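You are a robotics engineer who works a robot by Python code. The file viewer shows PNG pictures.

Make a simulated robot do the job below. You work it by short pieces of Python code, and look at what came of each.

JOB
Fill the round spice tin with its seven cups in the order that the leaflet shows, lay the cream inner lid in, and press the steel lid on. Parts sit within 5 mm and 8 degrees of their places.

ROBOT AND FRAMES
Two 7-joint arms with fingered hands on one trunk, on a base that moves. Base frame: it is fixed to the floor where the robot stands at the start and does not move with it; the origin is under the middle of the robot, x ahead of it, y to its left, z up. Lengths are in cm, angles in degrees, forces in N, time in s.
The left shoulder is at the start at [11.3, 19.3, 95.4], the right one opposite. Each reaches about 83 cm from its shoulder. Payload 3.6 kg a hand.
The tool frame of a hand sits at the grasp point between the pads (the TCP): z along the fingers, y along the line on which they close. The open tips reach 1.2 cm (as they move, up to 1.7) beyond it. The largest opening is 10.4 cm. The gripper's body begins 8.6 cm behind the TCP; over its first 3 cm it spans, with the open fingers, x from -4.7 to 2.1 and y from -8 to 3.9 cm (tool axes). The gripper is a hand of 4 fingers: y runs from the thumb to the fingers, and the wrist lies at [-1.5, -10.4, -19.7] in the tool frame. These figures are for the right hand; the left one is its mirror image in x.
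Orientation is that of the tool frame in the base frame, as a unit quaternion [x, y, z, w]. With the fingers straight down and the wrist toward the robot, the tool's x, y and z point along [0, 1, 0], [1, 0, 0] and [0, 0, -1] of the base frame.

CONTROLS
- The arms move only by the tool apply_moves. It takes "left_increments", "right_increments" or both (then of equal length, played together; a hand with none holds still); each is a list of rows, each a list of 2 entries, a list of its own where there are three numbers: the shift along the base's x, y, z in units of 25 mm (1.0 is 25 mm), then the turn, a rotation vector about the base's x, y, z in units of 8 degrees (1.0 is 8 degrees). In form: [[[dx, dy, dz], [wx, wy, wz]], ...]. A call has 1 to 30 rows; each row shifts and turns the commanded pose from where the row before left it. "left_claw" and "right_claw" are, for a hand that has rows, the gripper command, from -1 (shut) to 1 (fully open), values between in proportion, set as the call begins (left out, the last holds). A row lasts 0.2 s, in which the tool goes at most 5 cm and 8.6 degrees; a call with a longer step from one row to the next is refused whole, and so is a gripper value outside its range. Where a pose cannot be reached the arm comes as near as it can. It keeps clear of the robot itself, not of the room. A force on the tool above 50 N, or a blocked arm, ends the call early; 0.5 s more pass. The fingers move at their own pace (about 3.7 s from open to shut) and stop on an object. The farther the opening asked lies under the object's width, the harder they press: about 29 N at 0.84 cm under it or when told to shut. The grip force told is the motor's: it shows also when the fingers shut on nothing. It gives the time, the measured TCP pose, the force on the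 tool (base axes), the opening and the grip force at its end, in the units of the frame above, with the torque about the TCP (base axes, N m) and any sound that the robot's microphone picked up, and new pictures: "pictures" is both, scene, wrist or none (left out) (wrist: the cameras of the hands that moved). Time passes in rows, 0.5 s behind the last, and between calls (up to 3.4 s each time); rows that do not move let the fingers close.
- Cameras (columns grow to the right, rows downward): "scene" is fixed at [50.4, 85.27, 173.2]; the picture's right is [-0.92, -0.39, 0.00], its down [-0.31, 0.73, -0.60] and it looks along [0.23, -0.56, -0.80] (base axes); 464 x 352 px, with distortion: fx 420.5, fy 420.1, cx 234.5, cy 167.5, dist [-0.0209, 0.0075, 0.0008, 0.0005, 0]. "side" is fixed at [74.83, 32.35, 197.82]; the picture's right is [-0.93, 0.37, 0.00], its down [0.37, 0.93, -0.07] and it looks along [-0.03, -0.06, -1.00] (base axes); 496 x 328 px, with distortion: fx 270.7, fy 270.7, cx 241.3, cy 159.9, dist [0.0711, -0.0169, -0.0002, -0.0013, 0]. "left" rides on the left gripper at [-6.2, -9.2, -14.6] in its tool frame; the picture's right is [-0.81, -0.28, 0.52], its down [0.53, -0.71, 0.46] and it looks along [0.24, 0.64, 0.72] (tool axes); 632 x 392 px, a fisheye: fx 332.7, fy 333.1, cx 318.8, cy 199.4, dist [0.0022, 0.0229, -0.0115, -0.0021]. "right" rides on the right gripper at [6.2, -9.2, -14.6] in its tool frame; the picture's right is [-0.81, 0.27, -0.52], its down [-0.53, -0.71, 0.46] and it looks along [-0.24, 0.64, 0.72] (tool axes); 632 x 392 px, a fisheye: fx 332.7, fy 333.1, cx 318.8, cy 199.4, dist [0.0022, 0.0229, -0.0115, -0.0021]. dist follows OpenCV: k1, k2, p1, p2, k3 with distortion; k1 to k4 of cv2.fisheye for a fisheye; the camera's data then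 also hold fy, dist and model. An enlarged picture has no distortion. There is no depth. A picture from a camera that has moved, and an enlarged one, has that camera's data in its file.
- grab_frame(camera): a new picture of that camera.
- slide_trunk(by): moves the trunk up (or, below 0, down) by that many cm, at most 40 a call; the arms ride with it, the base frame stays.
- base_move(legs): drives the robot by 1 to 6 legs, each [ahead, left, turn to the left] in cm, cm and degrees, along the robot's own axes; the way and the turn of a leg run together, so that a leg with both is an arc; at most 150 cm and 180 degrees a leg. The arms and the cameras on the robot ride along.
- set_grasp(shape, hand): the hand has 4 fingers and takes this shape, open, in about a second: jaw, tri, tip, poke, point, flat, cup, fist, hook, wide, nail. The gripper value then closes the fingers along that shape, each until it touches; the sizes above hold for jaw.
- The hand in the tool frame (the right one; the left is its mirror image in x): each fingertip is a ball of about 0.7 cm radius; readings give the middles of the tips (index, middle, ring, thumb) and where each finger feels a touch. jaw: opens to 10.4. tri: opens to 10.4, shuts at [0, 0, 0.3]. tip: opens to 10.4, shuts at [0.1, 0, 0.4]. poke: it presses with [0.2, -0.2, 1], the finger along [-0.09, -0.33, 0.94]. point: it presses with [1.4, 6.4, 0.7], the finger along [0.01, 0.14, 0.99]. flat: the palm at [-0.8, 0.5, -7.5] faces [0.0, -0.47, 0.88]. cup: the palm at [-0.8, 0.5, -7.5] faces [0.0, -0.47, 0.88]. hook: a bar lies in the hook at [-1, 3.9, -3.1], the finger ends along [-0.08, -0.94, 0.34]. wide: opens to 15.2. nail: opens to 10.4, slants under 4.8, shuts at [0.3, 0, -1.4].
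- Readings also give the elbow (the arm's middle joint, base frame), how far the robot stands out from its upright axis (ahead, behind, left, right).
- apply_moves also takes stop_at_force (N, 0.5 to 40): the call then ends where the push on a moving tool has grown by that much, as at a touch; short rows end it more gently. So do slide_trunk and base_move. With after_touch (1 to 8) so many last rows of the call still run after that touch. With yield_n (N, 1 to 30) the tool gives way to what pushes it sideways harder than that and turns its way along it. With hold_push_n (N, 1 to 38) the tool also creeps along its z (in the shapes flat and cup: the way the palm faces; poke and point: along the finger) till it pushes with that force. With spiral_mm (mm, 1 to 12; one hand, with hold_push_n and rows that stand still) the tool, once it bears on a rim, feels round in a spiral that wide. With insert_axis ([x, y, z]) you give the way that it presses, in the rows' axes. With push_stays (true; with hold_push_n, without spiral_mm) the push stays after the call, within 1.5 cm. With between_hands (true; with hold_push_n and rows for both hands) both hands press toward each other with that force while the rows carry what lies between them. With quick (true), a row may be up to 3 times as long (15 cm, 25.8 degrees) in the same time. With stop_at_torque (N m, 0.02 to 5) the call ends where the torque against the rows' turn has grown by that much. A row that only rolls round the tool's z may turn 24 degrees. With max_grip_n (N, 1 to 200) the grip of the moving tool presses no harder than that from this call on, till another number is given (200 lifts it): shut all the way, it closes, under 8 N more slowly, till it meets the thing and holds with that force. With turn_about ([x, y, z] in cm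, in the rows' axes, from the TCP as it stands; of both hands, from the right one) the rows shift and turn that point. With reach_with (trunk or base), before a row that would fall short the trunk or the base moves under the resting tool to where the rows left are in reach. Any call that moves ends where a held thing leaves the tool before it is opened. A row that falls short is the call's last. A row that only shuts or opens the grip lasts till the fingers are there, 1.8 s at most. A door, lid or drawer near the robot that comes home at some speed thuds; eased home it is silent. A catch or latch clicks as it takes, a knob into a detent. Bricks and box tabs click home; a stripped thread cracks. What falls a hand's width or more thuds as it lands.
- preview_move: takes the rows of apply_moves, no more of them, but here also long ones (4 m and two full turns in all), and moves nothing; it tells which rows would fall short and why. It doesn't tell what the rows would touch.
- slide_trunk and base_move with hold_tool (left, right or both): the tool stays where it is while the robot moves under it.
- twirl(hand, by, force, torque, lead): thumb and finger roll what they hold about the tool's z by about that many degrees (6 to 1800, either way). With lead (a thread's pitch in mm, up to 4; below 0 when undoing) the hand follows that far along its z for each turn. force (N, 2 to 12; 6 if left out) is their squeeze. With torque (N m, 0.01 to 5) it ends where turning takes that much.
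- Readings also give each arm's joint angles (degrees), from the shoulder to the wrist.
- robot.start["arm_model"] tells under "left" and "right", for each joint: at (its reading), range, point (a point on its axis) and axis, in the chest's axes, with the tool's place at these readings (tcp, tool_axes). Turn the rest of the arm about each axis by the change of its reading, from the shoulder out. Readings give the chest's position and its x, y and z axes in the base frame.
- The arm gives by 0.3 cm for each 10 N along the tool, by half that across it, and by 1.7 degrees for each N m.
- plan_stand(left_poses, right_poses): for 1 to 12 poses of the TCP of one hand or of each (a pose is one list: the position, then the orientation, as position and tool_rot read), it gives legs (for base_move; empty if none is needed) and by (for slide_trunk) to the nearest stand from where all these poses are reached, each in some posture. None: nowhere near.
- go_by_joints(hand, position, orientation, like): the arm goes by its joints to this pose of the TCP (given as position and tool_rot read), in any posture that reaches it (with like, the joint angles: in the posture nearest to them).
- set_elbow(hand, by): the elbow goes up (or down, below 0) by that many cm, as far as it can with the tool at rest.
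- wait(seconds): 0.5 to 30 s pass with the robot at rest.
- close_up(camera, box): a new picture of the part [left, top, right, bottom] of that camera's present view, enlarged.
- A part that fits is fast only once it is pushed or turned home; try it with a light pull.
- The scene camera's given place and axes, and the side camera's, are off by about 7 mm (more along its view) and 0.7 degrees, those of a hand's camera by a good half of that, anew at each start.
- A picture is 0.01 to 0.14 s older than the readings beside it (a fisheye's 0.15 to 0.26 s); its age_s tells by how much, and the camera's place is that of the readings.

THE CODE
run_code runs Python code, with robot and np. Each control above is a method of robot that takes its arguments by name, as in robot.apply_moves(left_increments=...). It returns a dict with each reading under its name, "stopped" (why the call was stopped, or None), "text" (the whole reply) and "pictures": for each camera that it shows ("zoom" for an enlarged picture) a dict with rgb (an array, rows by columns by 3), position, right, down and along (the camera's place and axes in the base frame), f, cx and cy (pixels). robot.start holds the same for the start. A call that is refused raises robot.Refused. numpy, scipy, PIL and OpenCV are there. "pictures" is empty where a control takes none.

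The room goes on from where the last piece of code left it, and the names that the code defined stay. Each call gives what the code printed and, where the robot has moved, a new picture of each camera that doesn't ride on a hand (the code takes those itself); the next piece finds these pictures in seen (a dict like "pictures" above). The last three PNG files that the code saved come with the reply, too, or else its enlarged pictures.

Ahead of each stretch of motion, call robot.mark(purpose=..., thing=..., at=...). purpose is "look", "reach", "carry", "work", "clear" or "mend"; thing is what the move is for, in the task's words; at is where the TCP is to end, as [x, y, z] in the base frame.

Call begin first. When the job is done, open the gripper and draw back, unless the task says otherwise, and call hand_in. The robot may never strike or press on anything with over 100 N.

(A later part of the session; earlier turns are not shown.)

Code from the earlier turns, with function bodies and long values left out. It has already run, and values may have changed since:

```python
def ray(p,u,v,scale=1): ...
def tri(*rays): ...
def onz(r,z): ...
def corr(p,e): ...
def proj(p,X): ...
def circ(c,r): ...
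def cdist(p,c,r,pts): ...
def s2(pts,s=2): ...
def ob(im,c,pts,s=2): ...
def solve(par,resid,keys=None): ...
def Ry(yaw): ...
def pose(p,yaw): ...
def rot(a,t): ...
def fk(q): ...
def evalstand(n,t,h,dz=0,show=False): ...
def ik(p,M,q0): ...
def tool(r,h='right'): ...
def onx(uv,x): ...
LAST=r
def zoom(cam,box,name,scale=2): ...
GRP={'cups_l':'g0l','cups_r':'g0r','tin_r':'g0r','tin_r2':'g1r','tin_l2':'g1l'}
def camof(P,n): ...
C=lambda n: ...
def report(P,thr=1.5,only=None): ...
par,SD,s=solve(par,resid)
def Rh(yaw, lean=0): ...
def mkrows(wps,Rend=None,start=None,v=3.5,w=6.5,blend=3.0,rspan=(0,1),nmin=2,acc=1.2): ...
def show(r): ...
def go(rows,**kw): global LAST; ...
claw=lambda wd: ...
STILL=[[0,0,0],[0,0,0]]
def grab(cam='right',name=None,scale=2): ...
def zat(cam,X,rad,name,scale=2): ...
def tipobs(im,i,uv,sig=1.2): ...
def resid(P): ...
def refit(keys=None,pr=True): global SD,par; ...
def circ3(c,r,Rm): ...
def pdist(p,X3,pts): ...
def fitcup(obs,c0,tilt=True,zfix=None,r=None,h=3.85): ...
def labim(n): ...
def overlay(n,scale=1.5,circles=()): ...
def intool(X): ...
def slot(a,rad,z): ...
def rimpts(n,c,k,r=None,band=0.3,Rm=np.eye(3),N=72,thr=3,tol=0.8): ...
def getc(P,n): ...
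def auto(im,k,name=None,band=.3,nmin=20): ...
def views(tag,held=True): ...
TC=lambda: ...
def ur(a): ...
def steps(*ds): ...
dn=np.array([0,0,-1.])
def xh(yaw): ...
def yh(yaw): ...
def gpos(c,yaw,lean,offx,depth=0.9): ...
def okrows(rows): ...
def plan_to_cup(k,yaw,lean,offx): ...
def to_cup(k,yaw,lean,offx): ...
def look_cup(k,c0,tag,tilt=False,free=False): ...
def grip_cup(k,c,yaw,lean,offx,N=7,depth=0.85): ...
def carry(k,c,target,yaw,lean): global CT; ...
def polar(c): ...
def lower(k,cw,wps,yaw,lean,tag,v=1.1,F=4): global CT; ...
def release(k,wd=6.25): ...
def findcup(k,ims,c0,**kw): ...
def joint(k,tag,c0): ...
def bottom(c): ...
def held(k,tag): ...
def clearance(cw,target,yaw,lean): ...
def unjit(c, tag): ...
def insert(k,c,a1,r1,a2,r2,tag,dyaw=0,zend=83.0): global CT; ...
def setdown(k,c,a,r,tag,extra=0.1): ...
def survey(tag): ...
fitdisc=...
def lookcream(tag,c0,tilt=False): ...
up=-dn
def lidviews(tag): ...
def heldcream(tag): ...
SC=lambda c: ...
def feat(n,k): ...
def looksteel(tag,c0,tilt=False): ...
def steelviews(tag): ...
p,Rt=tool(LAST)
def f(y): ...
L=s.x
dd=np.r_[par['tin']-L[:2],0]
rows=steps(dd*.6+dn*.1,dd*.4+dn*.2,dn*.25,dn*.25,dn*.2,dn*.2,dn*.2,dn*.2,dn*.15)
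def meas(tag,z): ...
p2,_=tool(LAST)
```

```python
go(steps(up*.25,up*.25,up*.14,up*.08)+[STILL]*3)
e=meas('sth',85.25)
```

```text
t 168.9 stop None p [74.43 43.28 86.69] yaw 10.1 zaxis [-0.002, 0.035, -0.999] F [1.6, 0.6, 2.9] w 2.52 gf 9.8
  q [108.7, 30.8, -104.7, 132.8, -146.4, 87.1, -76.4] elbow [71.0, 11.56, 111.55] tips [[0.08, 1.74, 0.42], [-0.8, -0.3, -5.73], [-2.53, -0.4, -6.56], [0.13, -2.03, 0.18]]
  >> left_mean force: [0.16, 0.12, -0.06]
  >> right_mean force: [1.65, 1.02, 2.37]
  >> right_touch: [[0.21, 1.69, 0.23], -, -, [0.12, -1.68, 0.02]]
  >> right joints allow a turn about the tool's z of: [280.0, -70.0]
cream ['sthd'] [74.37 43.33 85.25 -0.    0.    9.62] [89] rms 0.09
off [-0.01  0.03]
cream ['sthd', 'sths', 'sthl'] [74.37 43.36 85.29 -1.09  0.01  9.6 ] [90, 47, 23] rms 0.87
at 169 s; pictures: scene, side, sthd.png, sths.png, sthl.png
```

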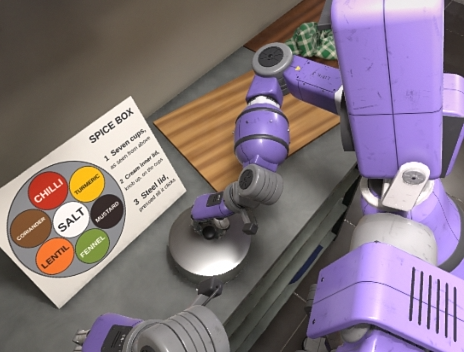

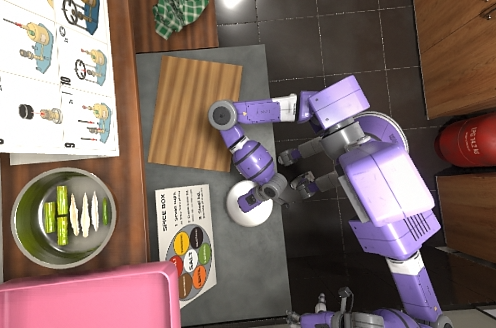

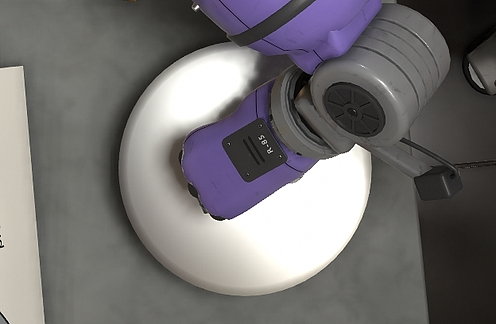

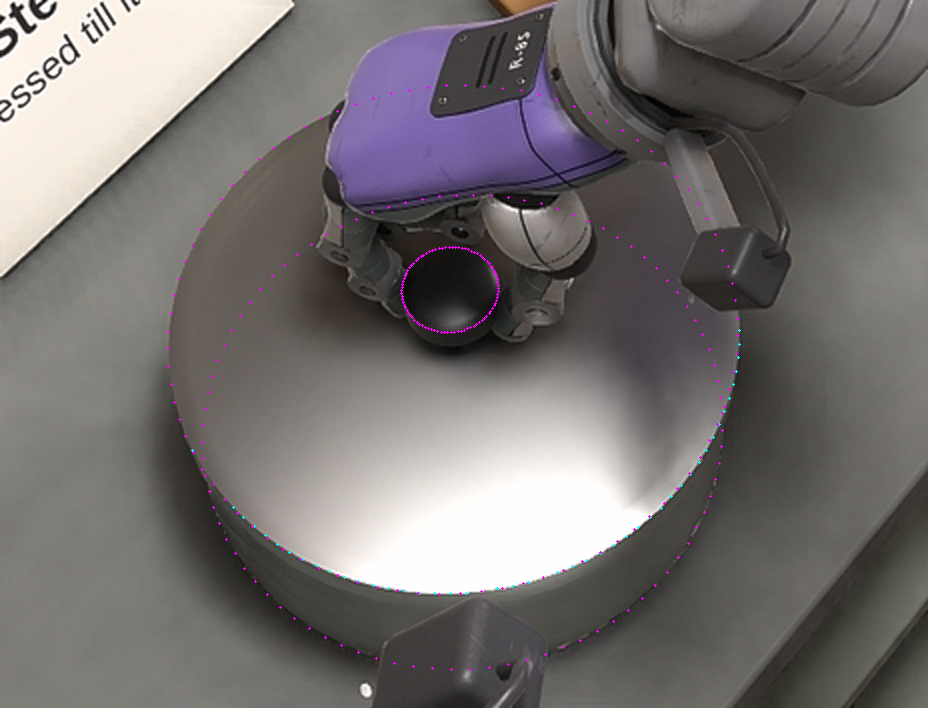

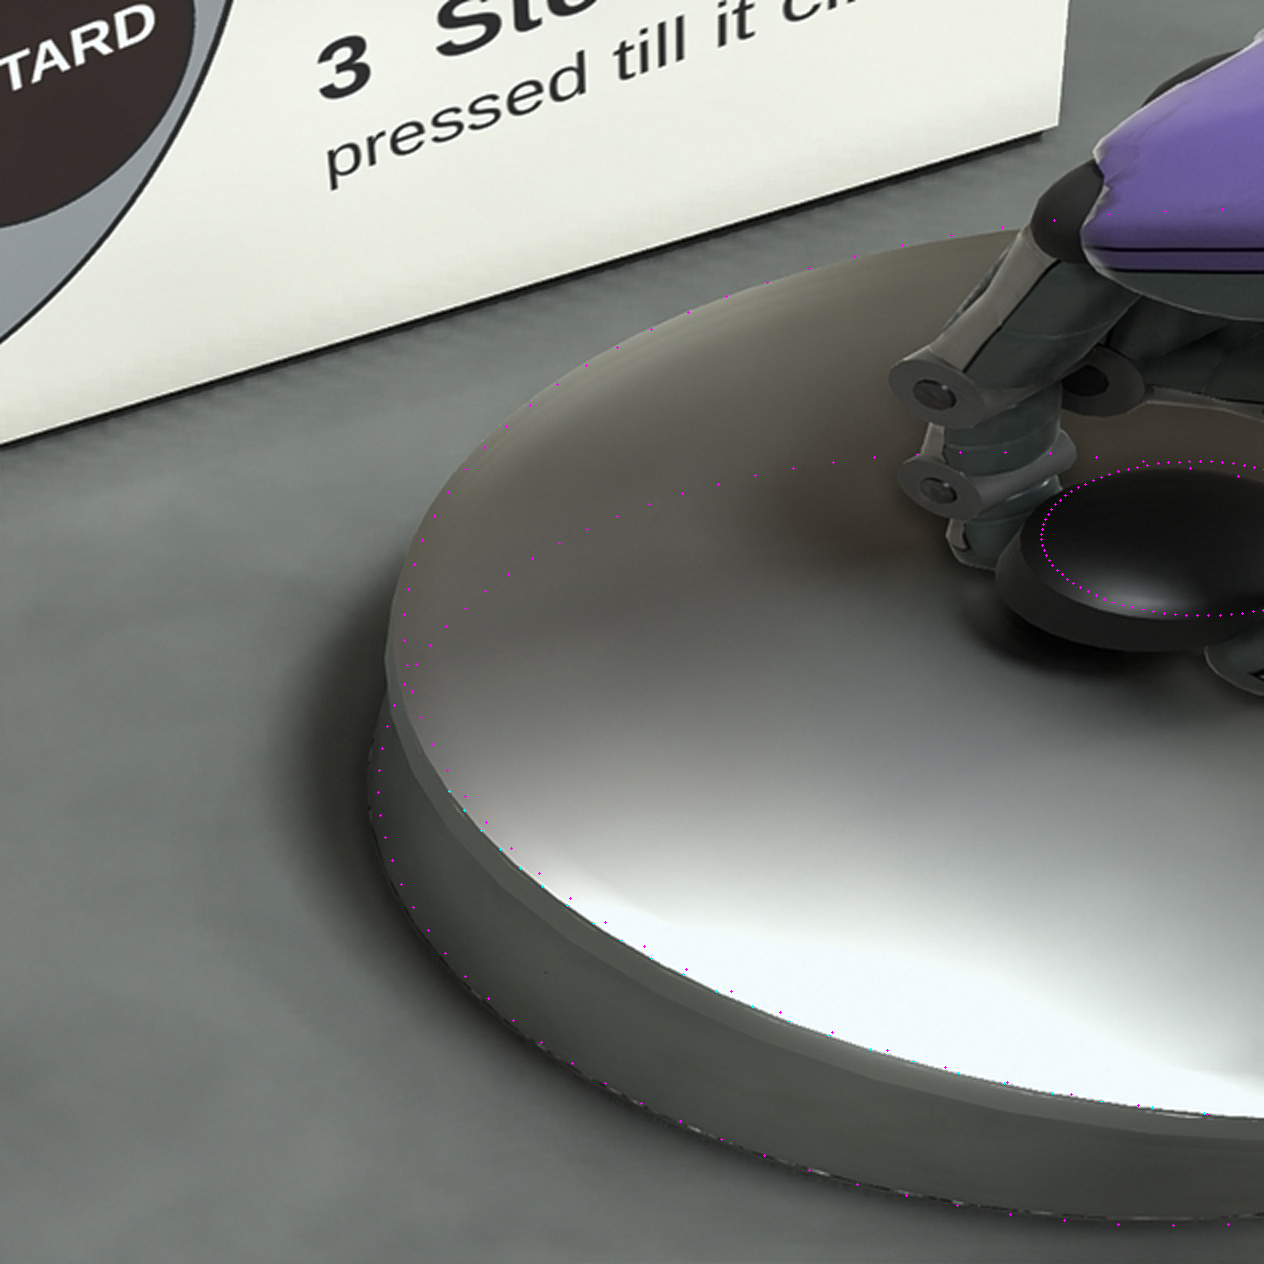

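```python
go(steps(up*.18,up*.14)+[STILL]*3)
zoom('scene',[157,190,265,292],'stis',1)
for n in['stfs','stgs','sths','stis']:
    d=fitdisc('cream',[n],[*par['tin'],85.28],9.6,zfix=85.28,band=.3)
```

```text
t 170.0 stop None p [74.45 43.22 86.73] yaw 10.1 zaxis [-0.007, 0.032, -0.999] F [0.5, 0.4, -4.6] w 2.54 gf 10.2
  q [108.8, 30.8, -104.6, 132.8, -146.0, 87.2, -76.6] elbow [71.0, 11.56, 111.55] tips [[0.08, 1.74, 0.42], [-0.8, -0.3, -5.73], [-2.53, -0.4, -6.56], [0.16, -1.81, 0.22]]
  >> left_mean force: [0.08, -0.15, 0.25]
  >> right_mean force: [0.98, 0.67, -4.73]
  >> right_touch: [[0.07, 1.63, -0.08], -, -, [0.15, -1.54, -0.11]]
  >> right joints allow a turn about the tool's z of: [280.0, -70.0]
cream ['stfs'] [74.35 43.25 85.28  0.    0.    9.6 ] [49] rms 0.32
cream ['stgs'] [74.32 43.33 85.28  0.    0.    9.6 ] [49] rms 0.25
cream ['sths'] [74.32 43.33 85.28  0.    0.    9.6 ] [48] rms 0.25
cream ['stis'] [74.31 43.33 85.28  0.    0.    9.6 ] [48] rms 0.25
at 170 s; pictures: scene, side, stis.png
```

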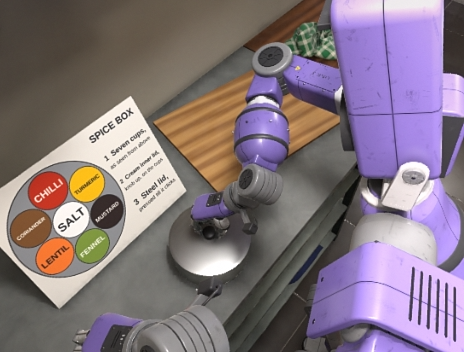

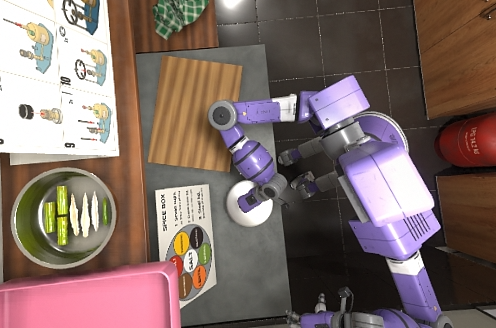

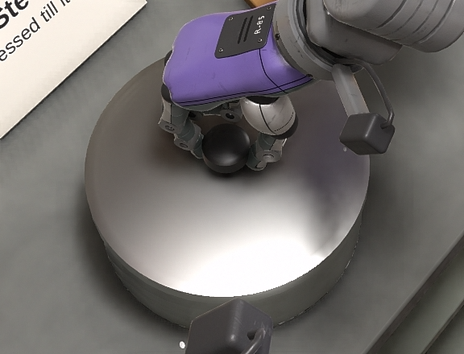

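```python
robot.mark(purpose='clear',thing='steel lid',at=[76.,40.,104.])
go([STILL],right_claw=claw(4.8))
p,Rt=tool(LAST)
for tgt,yw in(([76,40,104],25),([78,40,103],35),([79,42,100],35)):
    rows=mkrows([[p[0],p[1],93],tgt],Rh(yw,0),blend=3,v=3.5,acc=.8,rspan=(.25,1))
    if okrows(rows):
        robot.mark(purpose='clear',thing='steel lid',at=list(map(float,tgt)));go(rows,right_claw=1);break
zoom('scene',[157,190,265,292],'ends',2);zoom('side',[213,172,287,232],'endd',1)
fitdisc('cream',['ends'],[*par['tin'],85.28],9.6,zfix=85.28,band=.3);fitdisc('cream',['endd'],[*par['tin'],85.28],9.62,zfix=85.28,band=.3)
grab('right','endr')
```

```text
t 171.5 stop None p [74.39 43.13 86.74] yaw 10.1 zaxis [-0.006, 0.034, -0.999] F [-0.2, 1.2, 0.3] w 4.81 gf 0.0
  q [108.9, 30.9, -104.5, 133.0, -145.9, 87.2, -76.5] elbow [71.06, 11.74, 111.72] tips [[0.04, 3.06, 0.43], [-0.9, -0.34, -4.8], [-2.48, -0.68, -5.54], [-0.08, -3.22, 0.34]]
  >> left_mean force: [0.01, 0.06, -0.08]
  >> right_mean force: [0.51, 0.15, -1.63]
  >> right joints allow a turn about the tool's z of: [280.0, -70.0]
t 173.9 stop None p [ 75.94  40.07 104.  ] yaw 24.7 zaxis [0.002, 0.006, -1.0] F [-1.0, -0.3, 0.0] w 9.68 gf 0.1
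  q [129.3, 43.7, -85.8, 135.8, -111.4, 81.3, -105.4] elbow [67.87, 5.5, 121.77] tips [[0.01, 5.69, 0.32], [-0.91, -0.35, -4.74], [-2.49, -0.64, -5.47], [0.0, -5.96, 0.05]]
  >> right joints allow a turn about the tool's z of: [310.0, -40.0]
cream ['ends'] [74.32 43.34 85.28  0.    0.    9.6 ] [46] rms 0.24
cream ['endd'] [74.36 43.33 85.28 -0.   -0.    9.62] [83] rms 0.12
at 175 s; pictures: scene, side, ends.png, endd.png, endr.png
```

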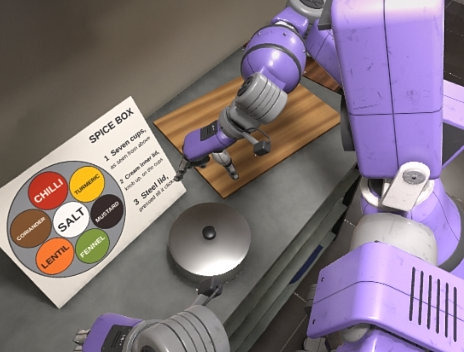

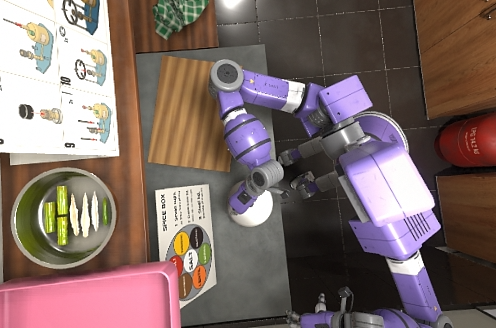

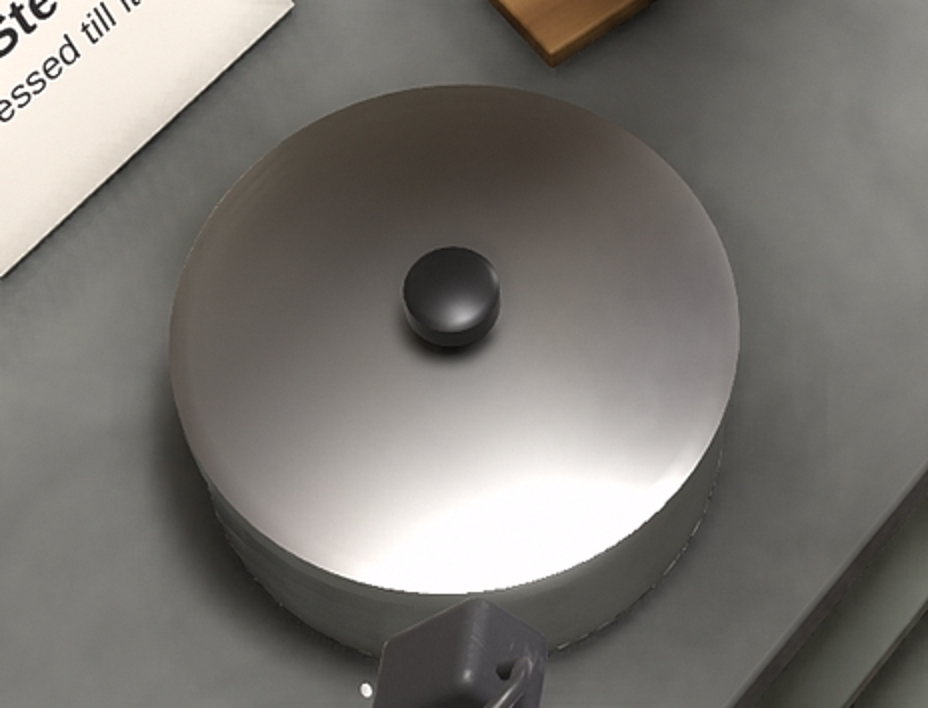

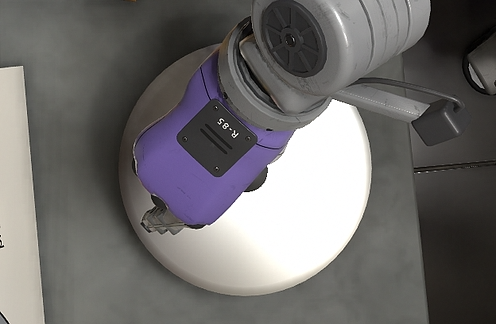

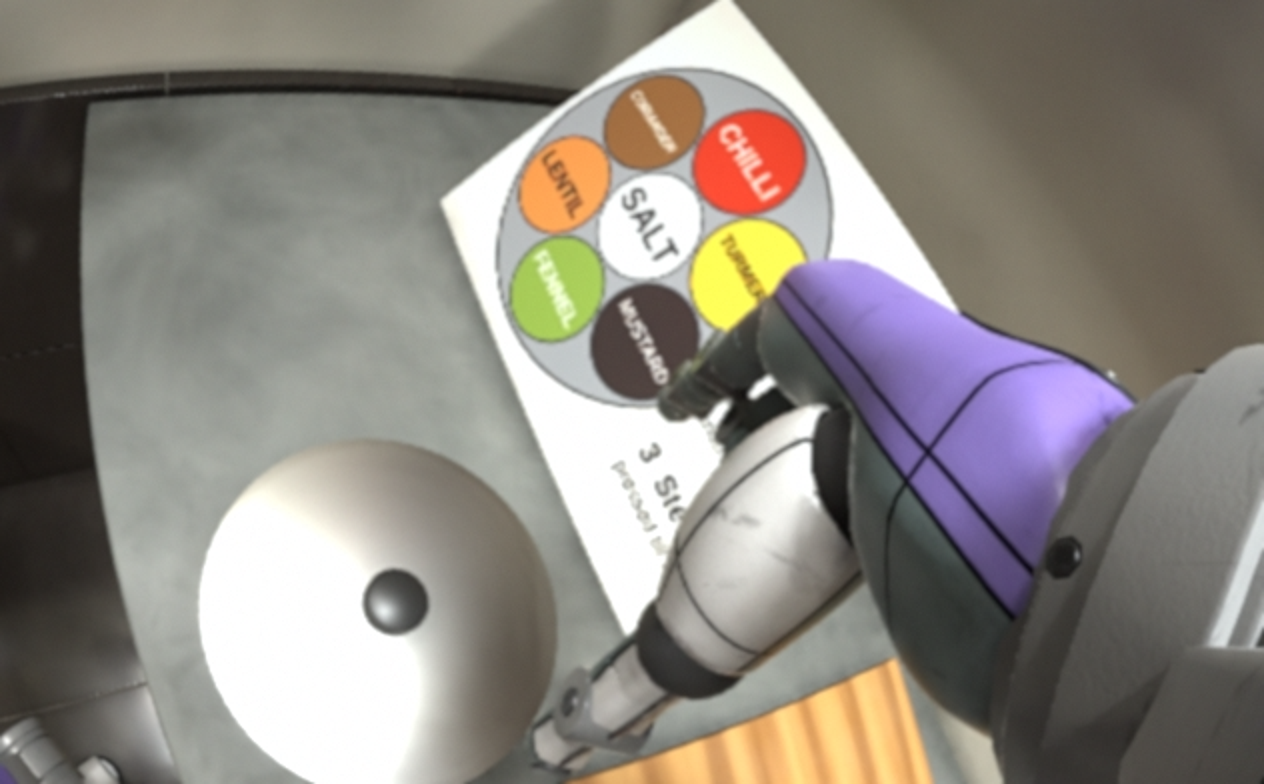

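Request:
hand_in()

```text
Handed in.
```

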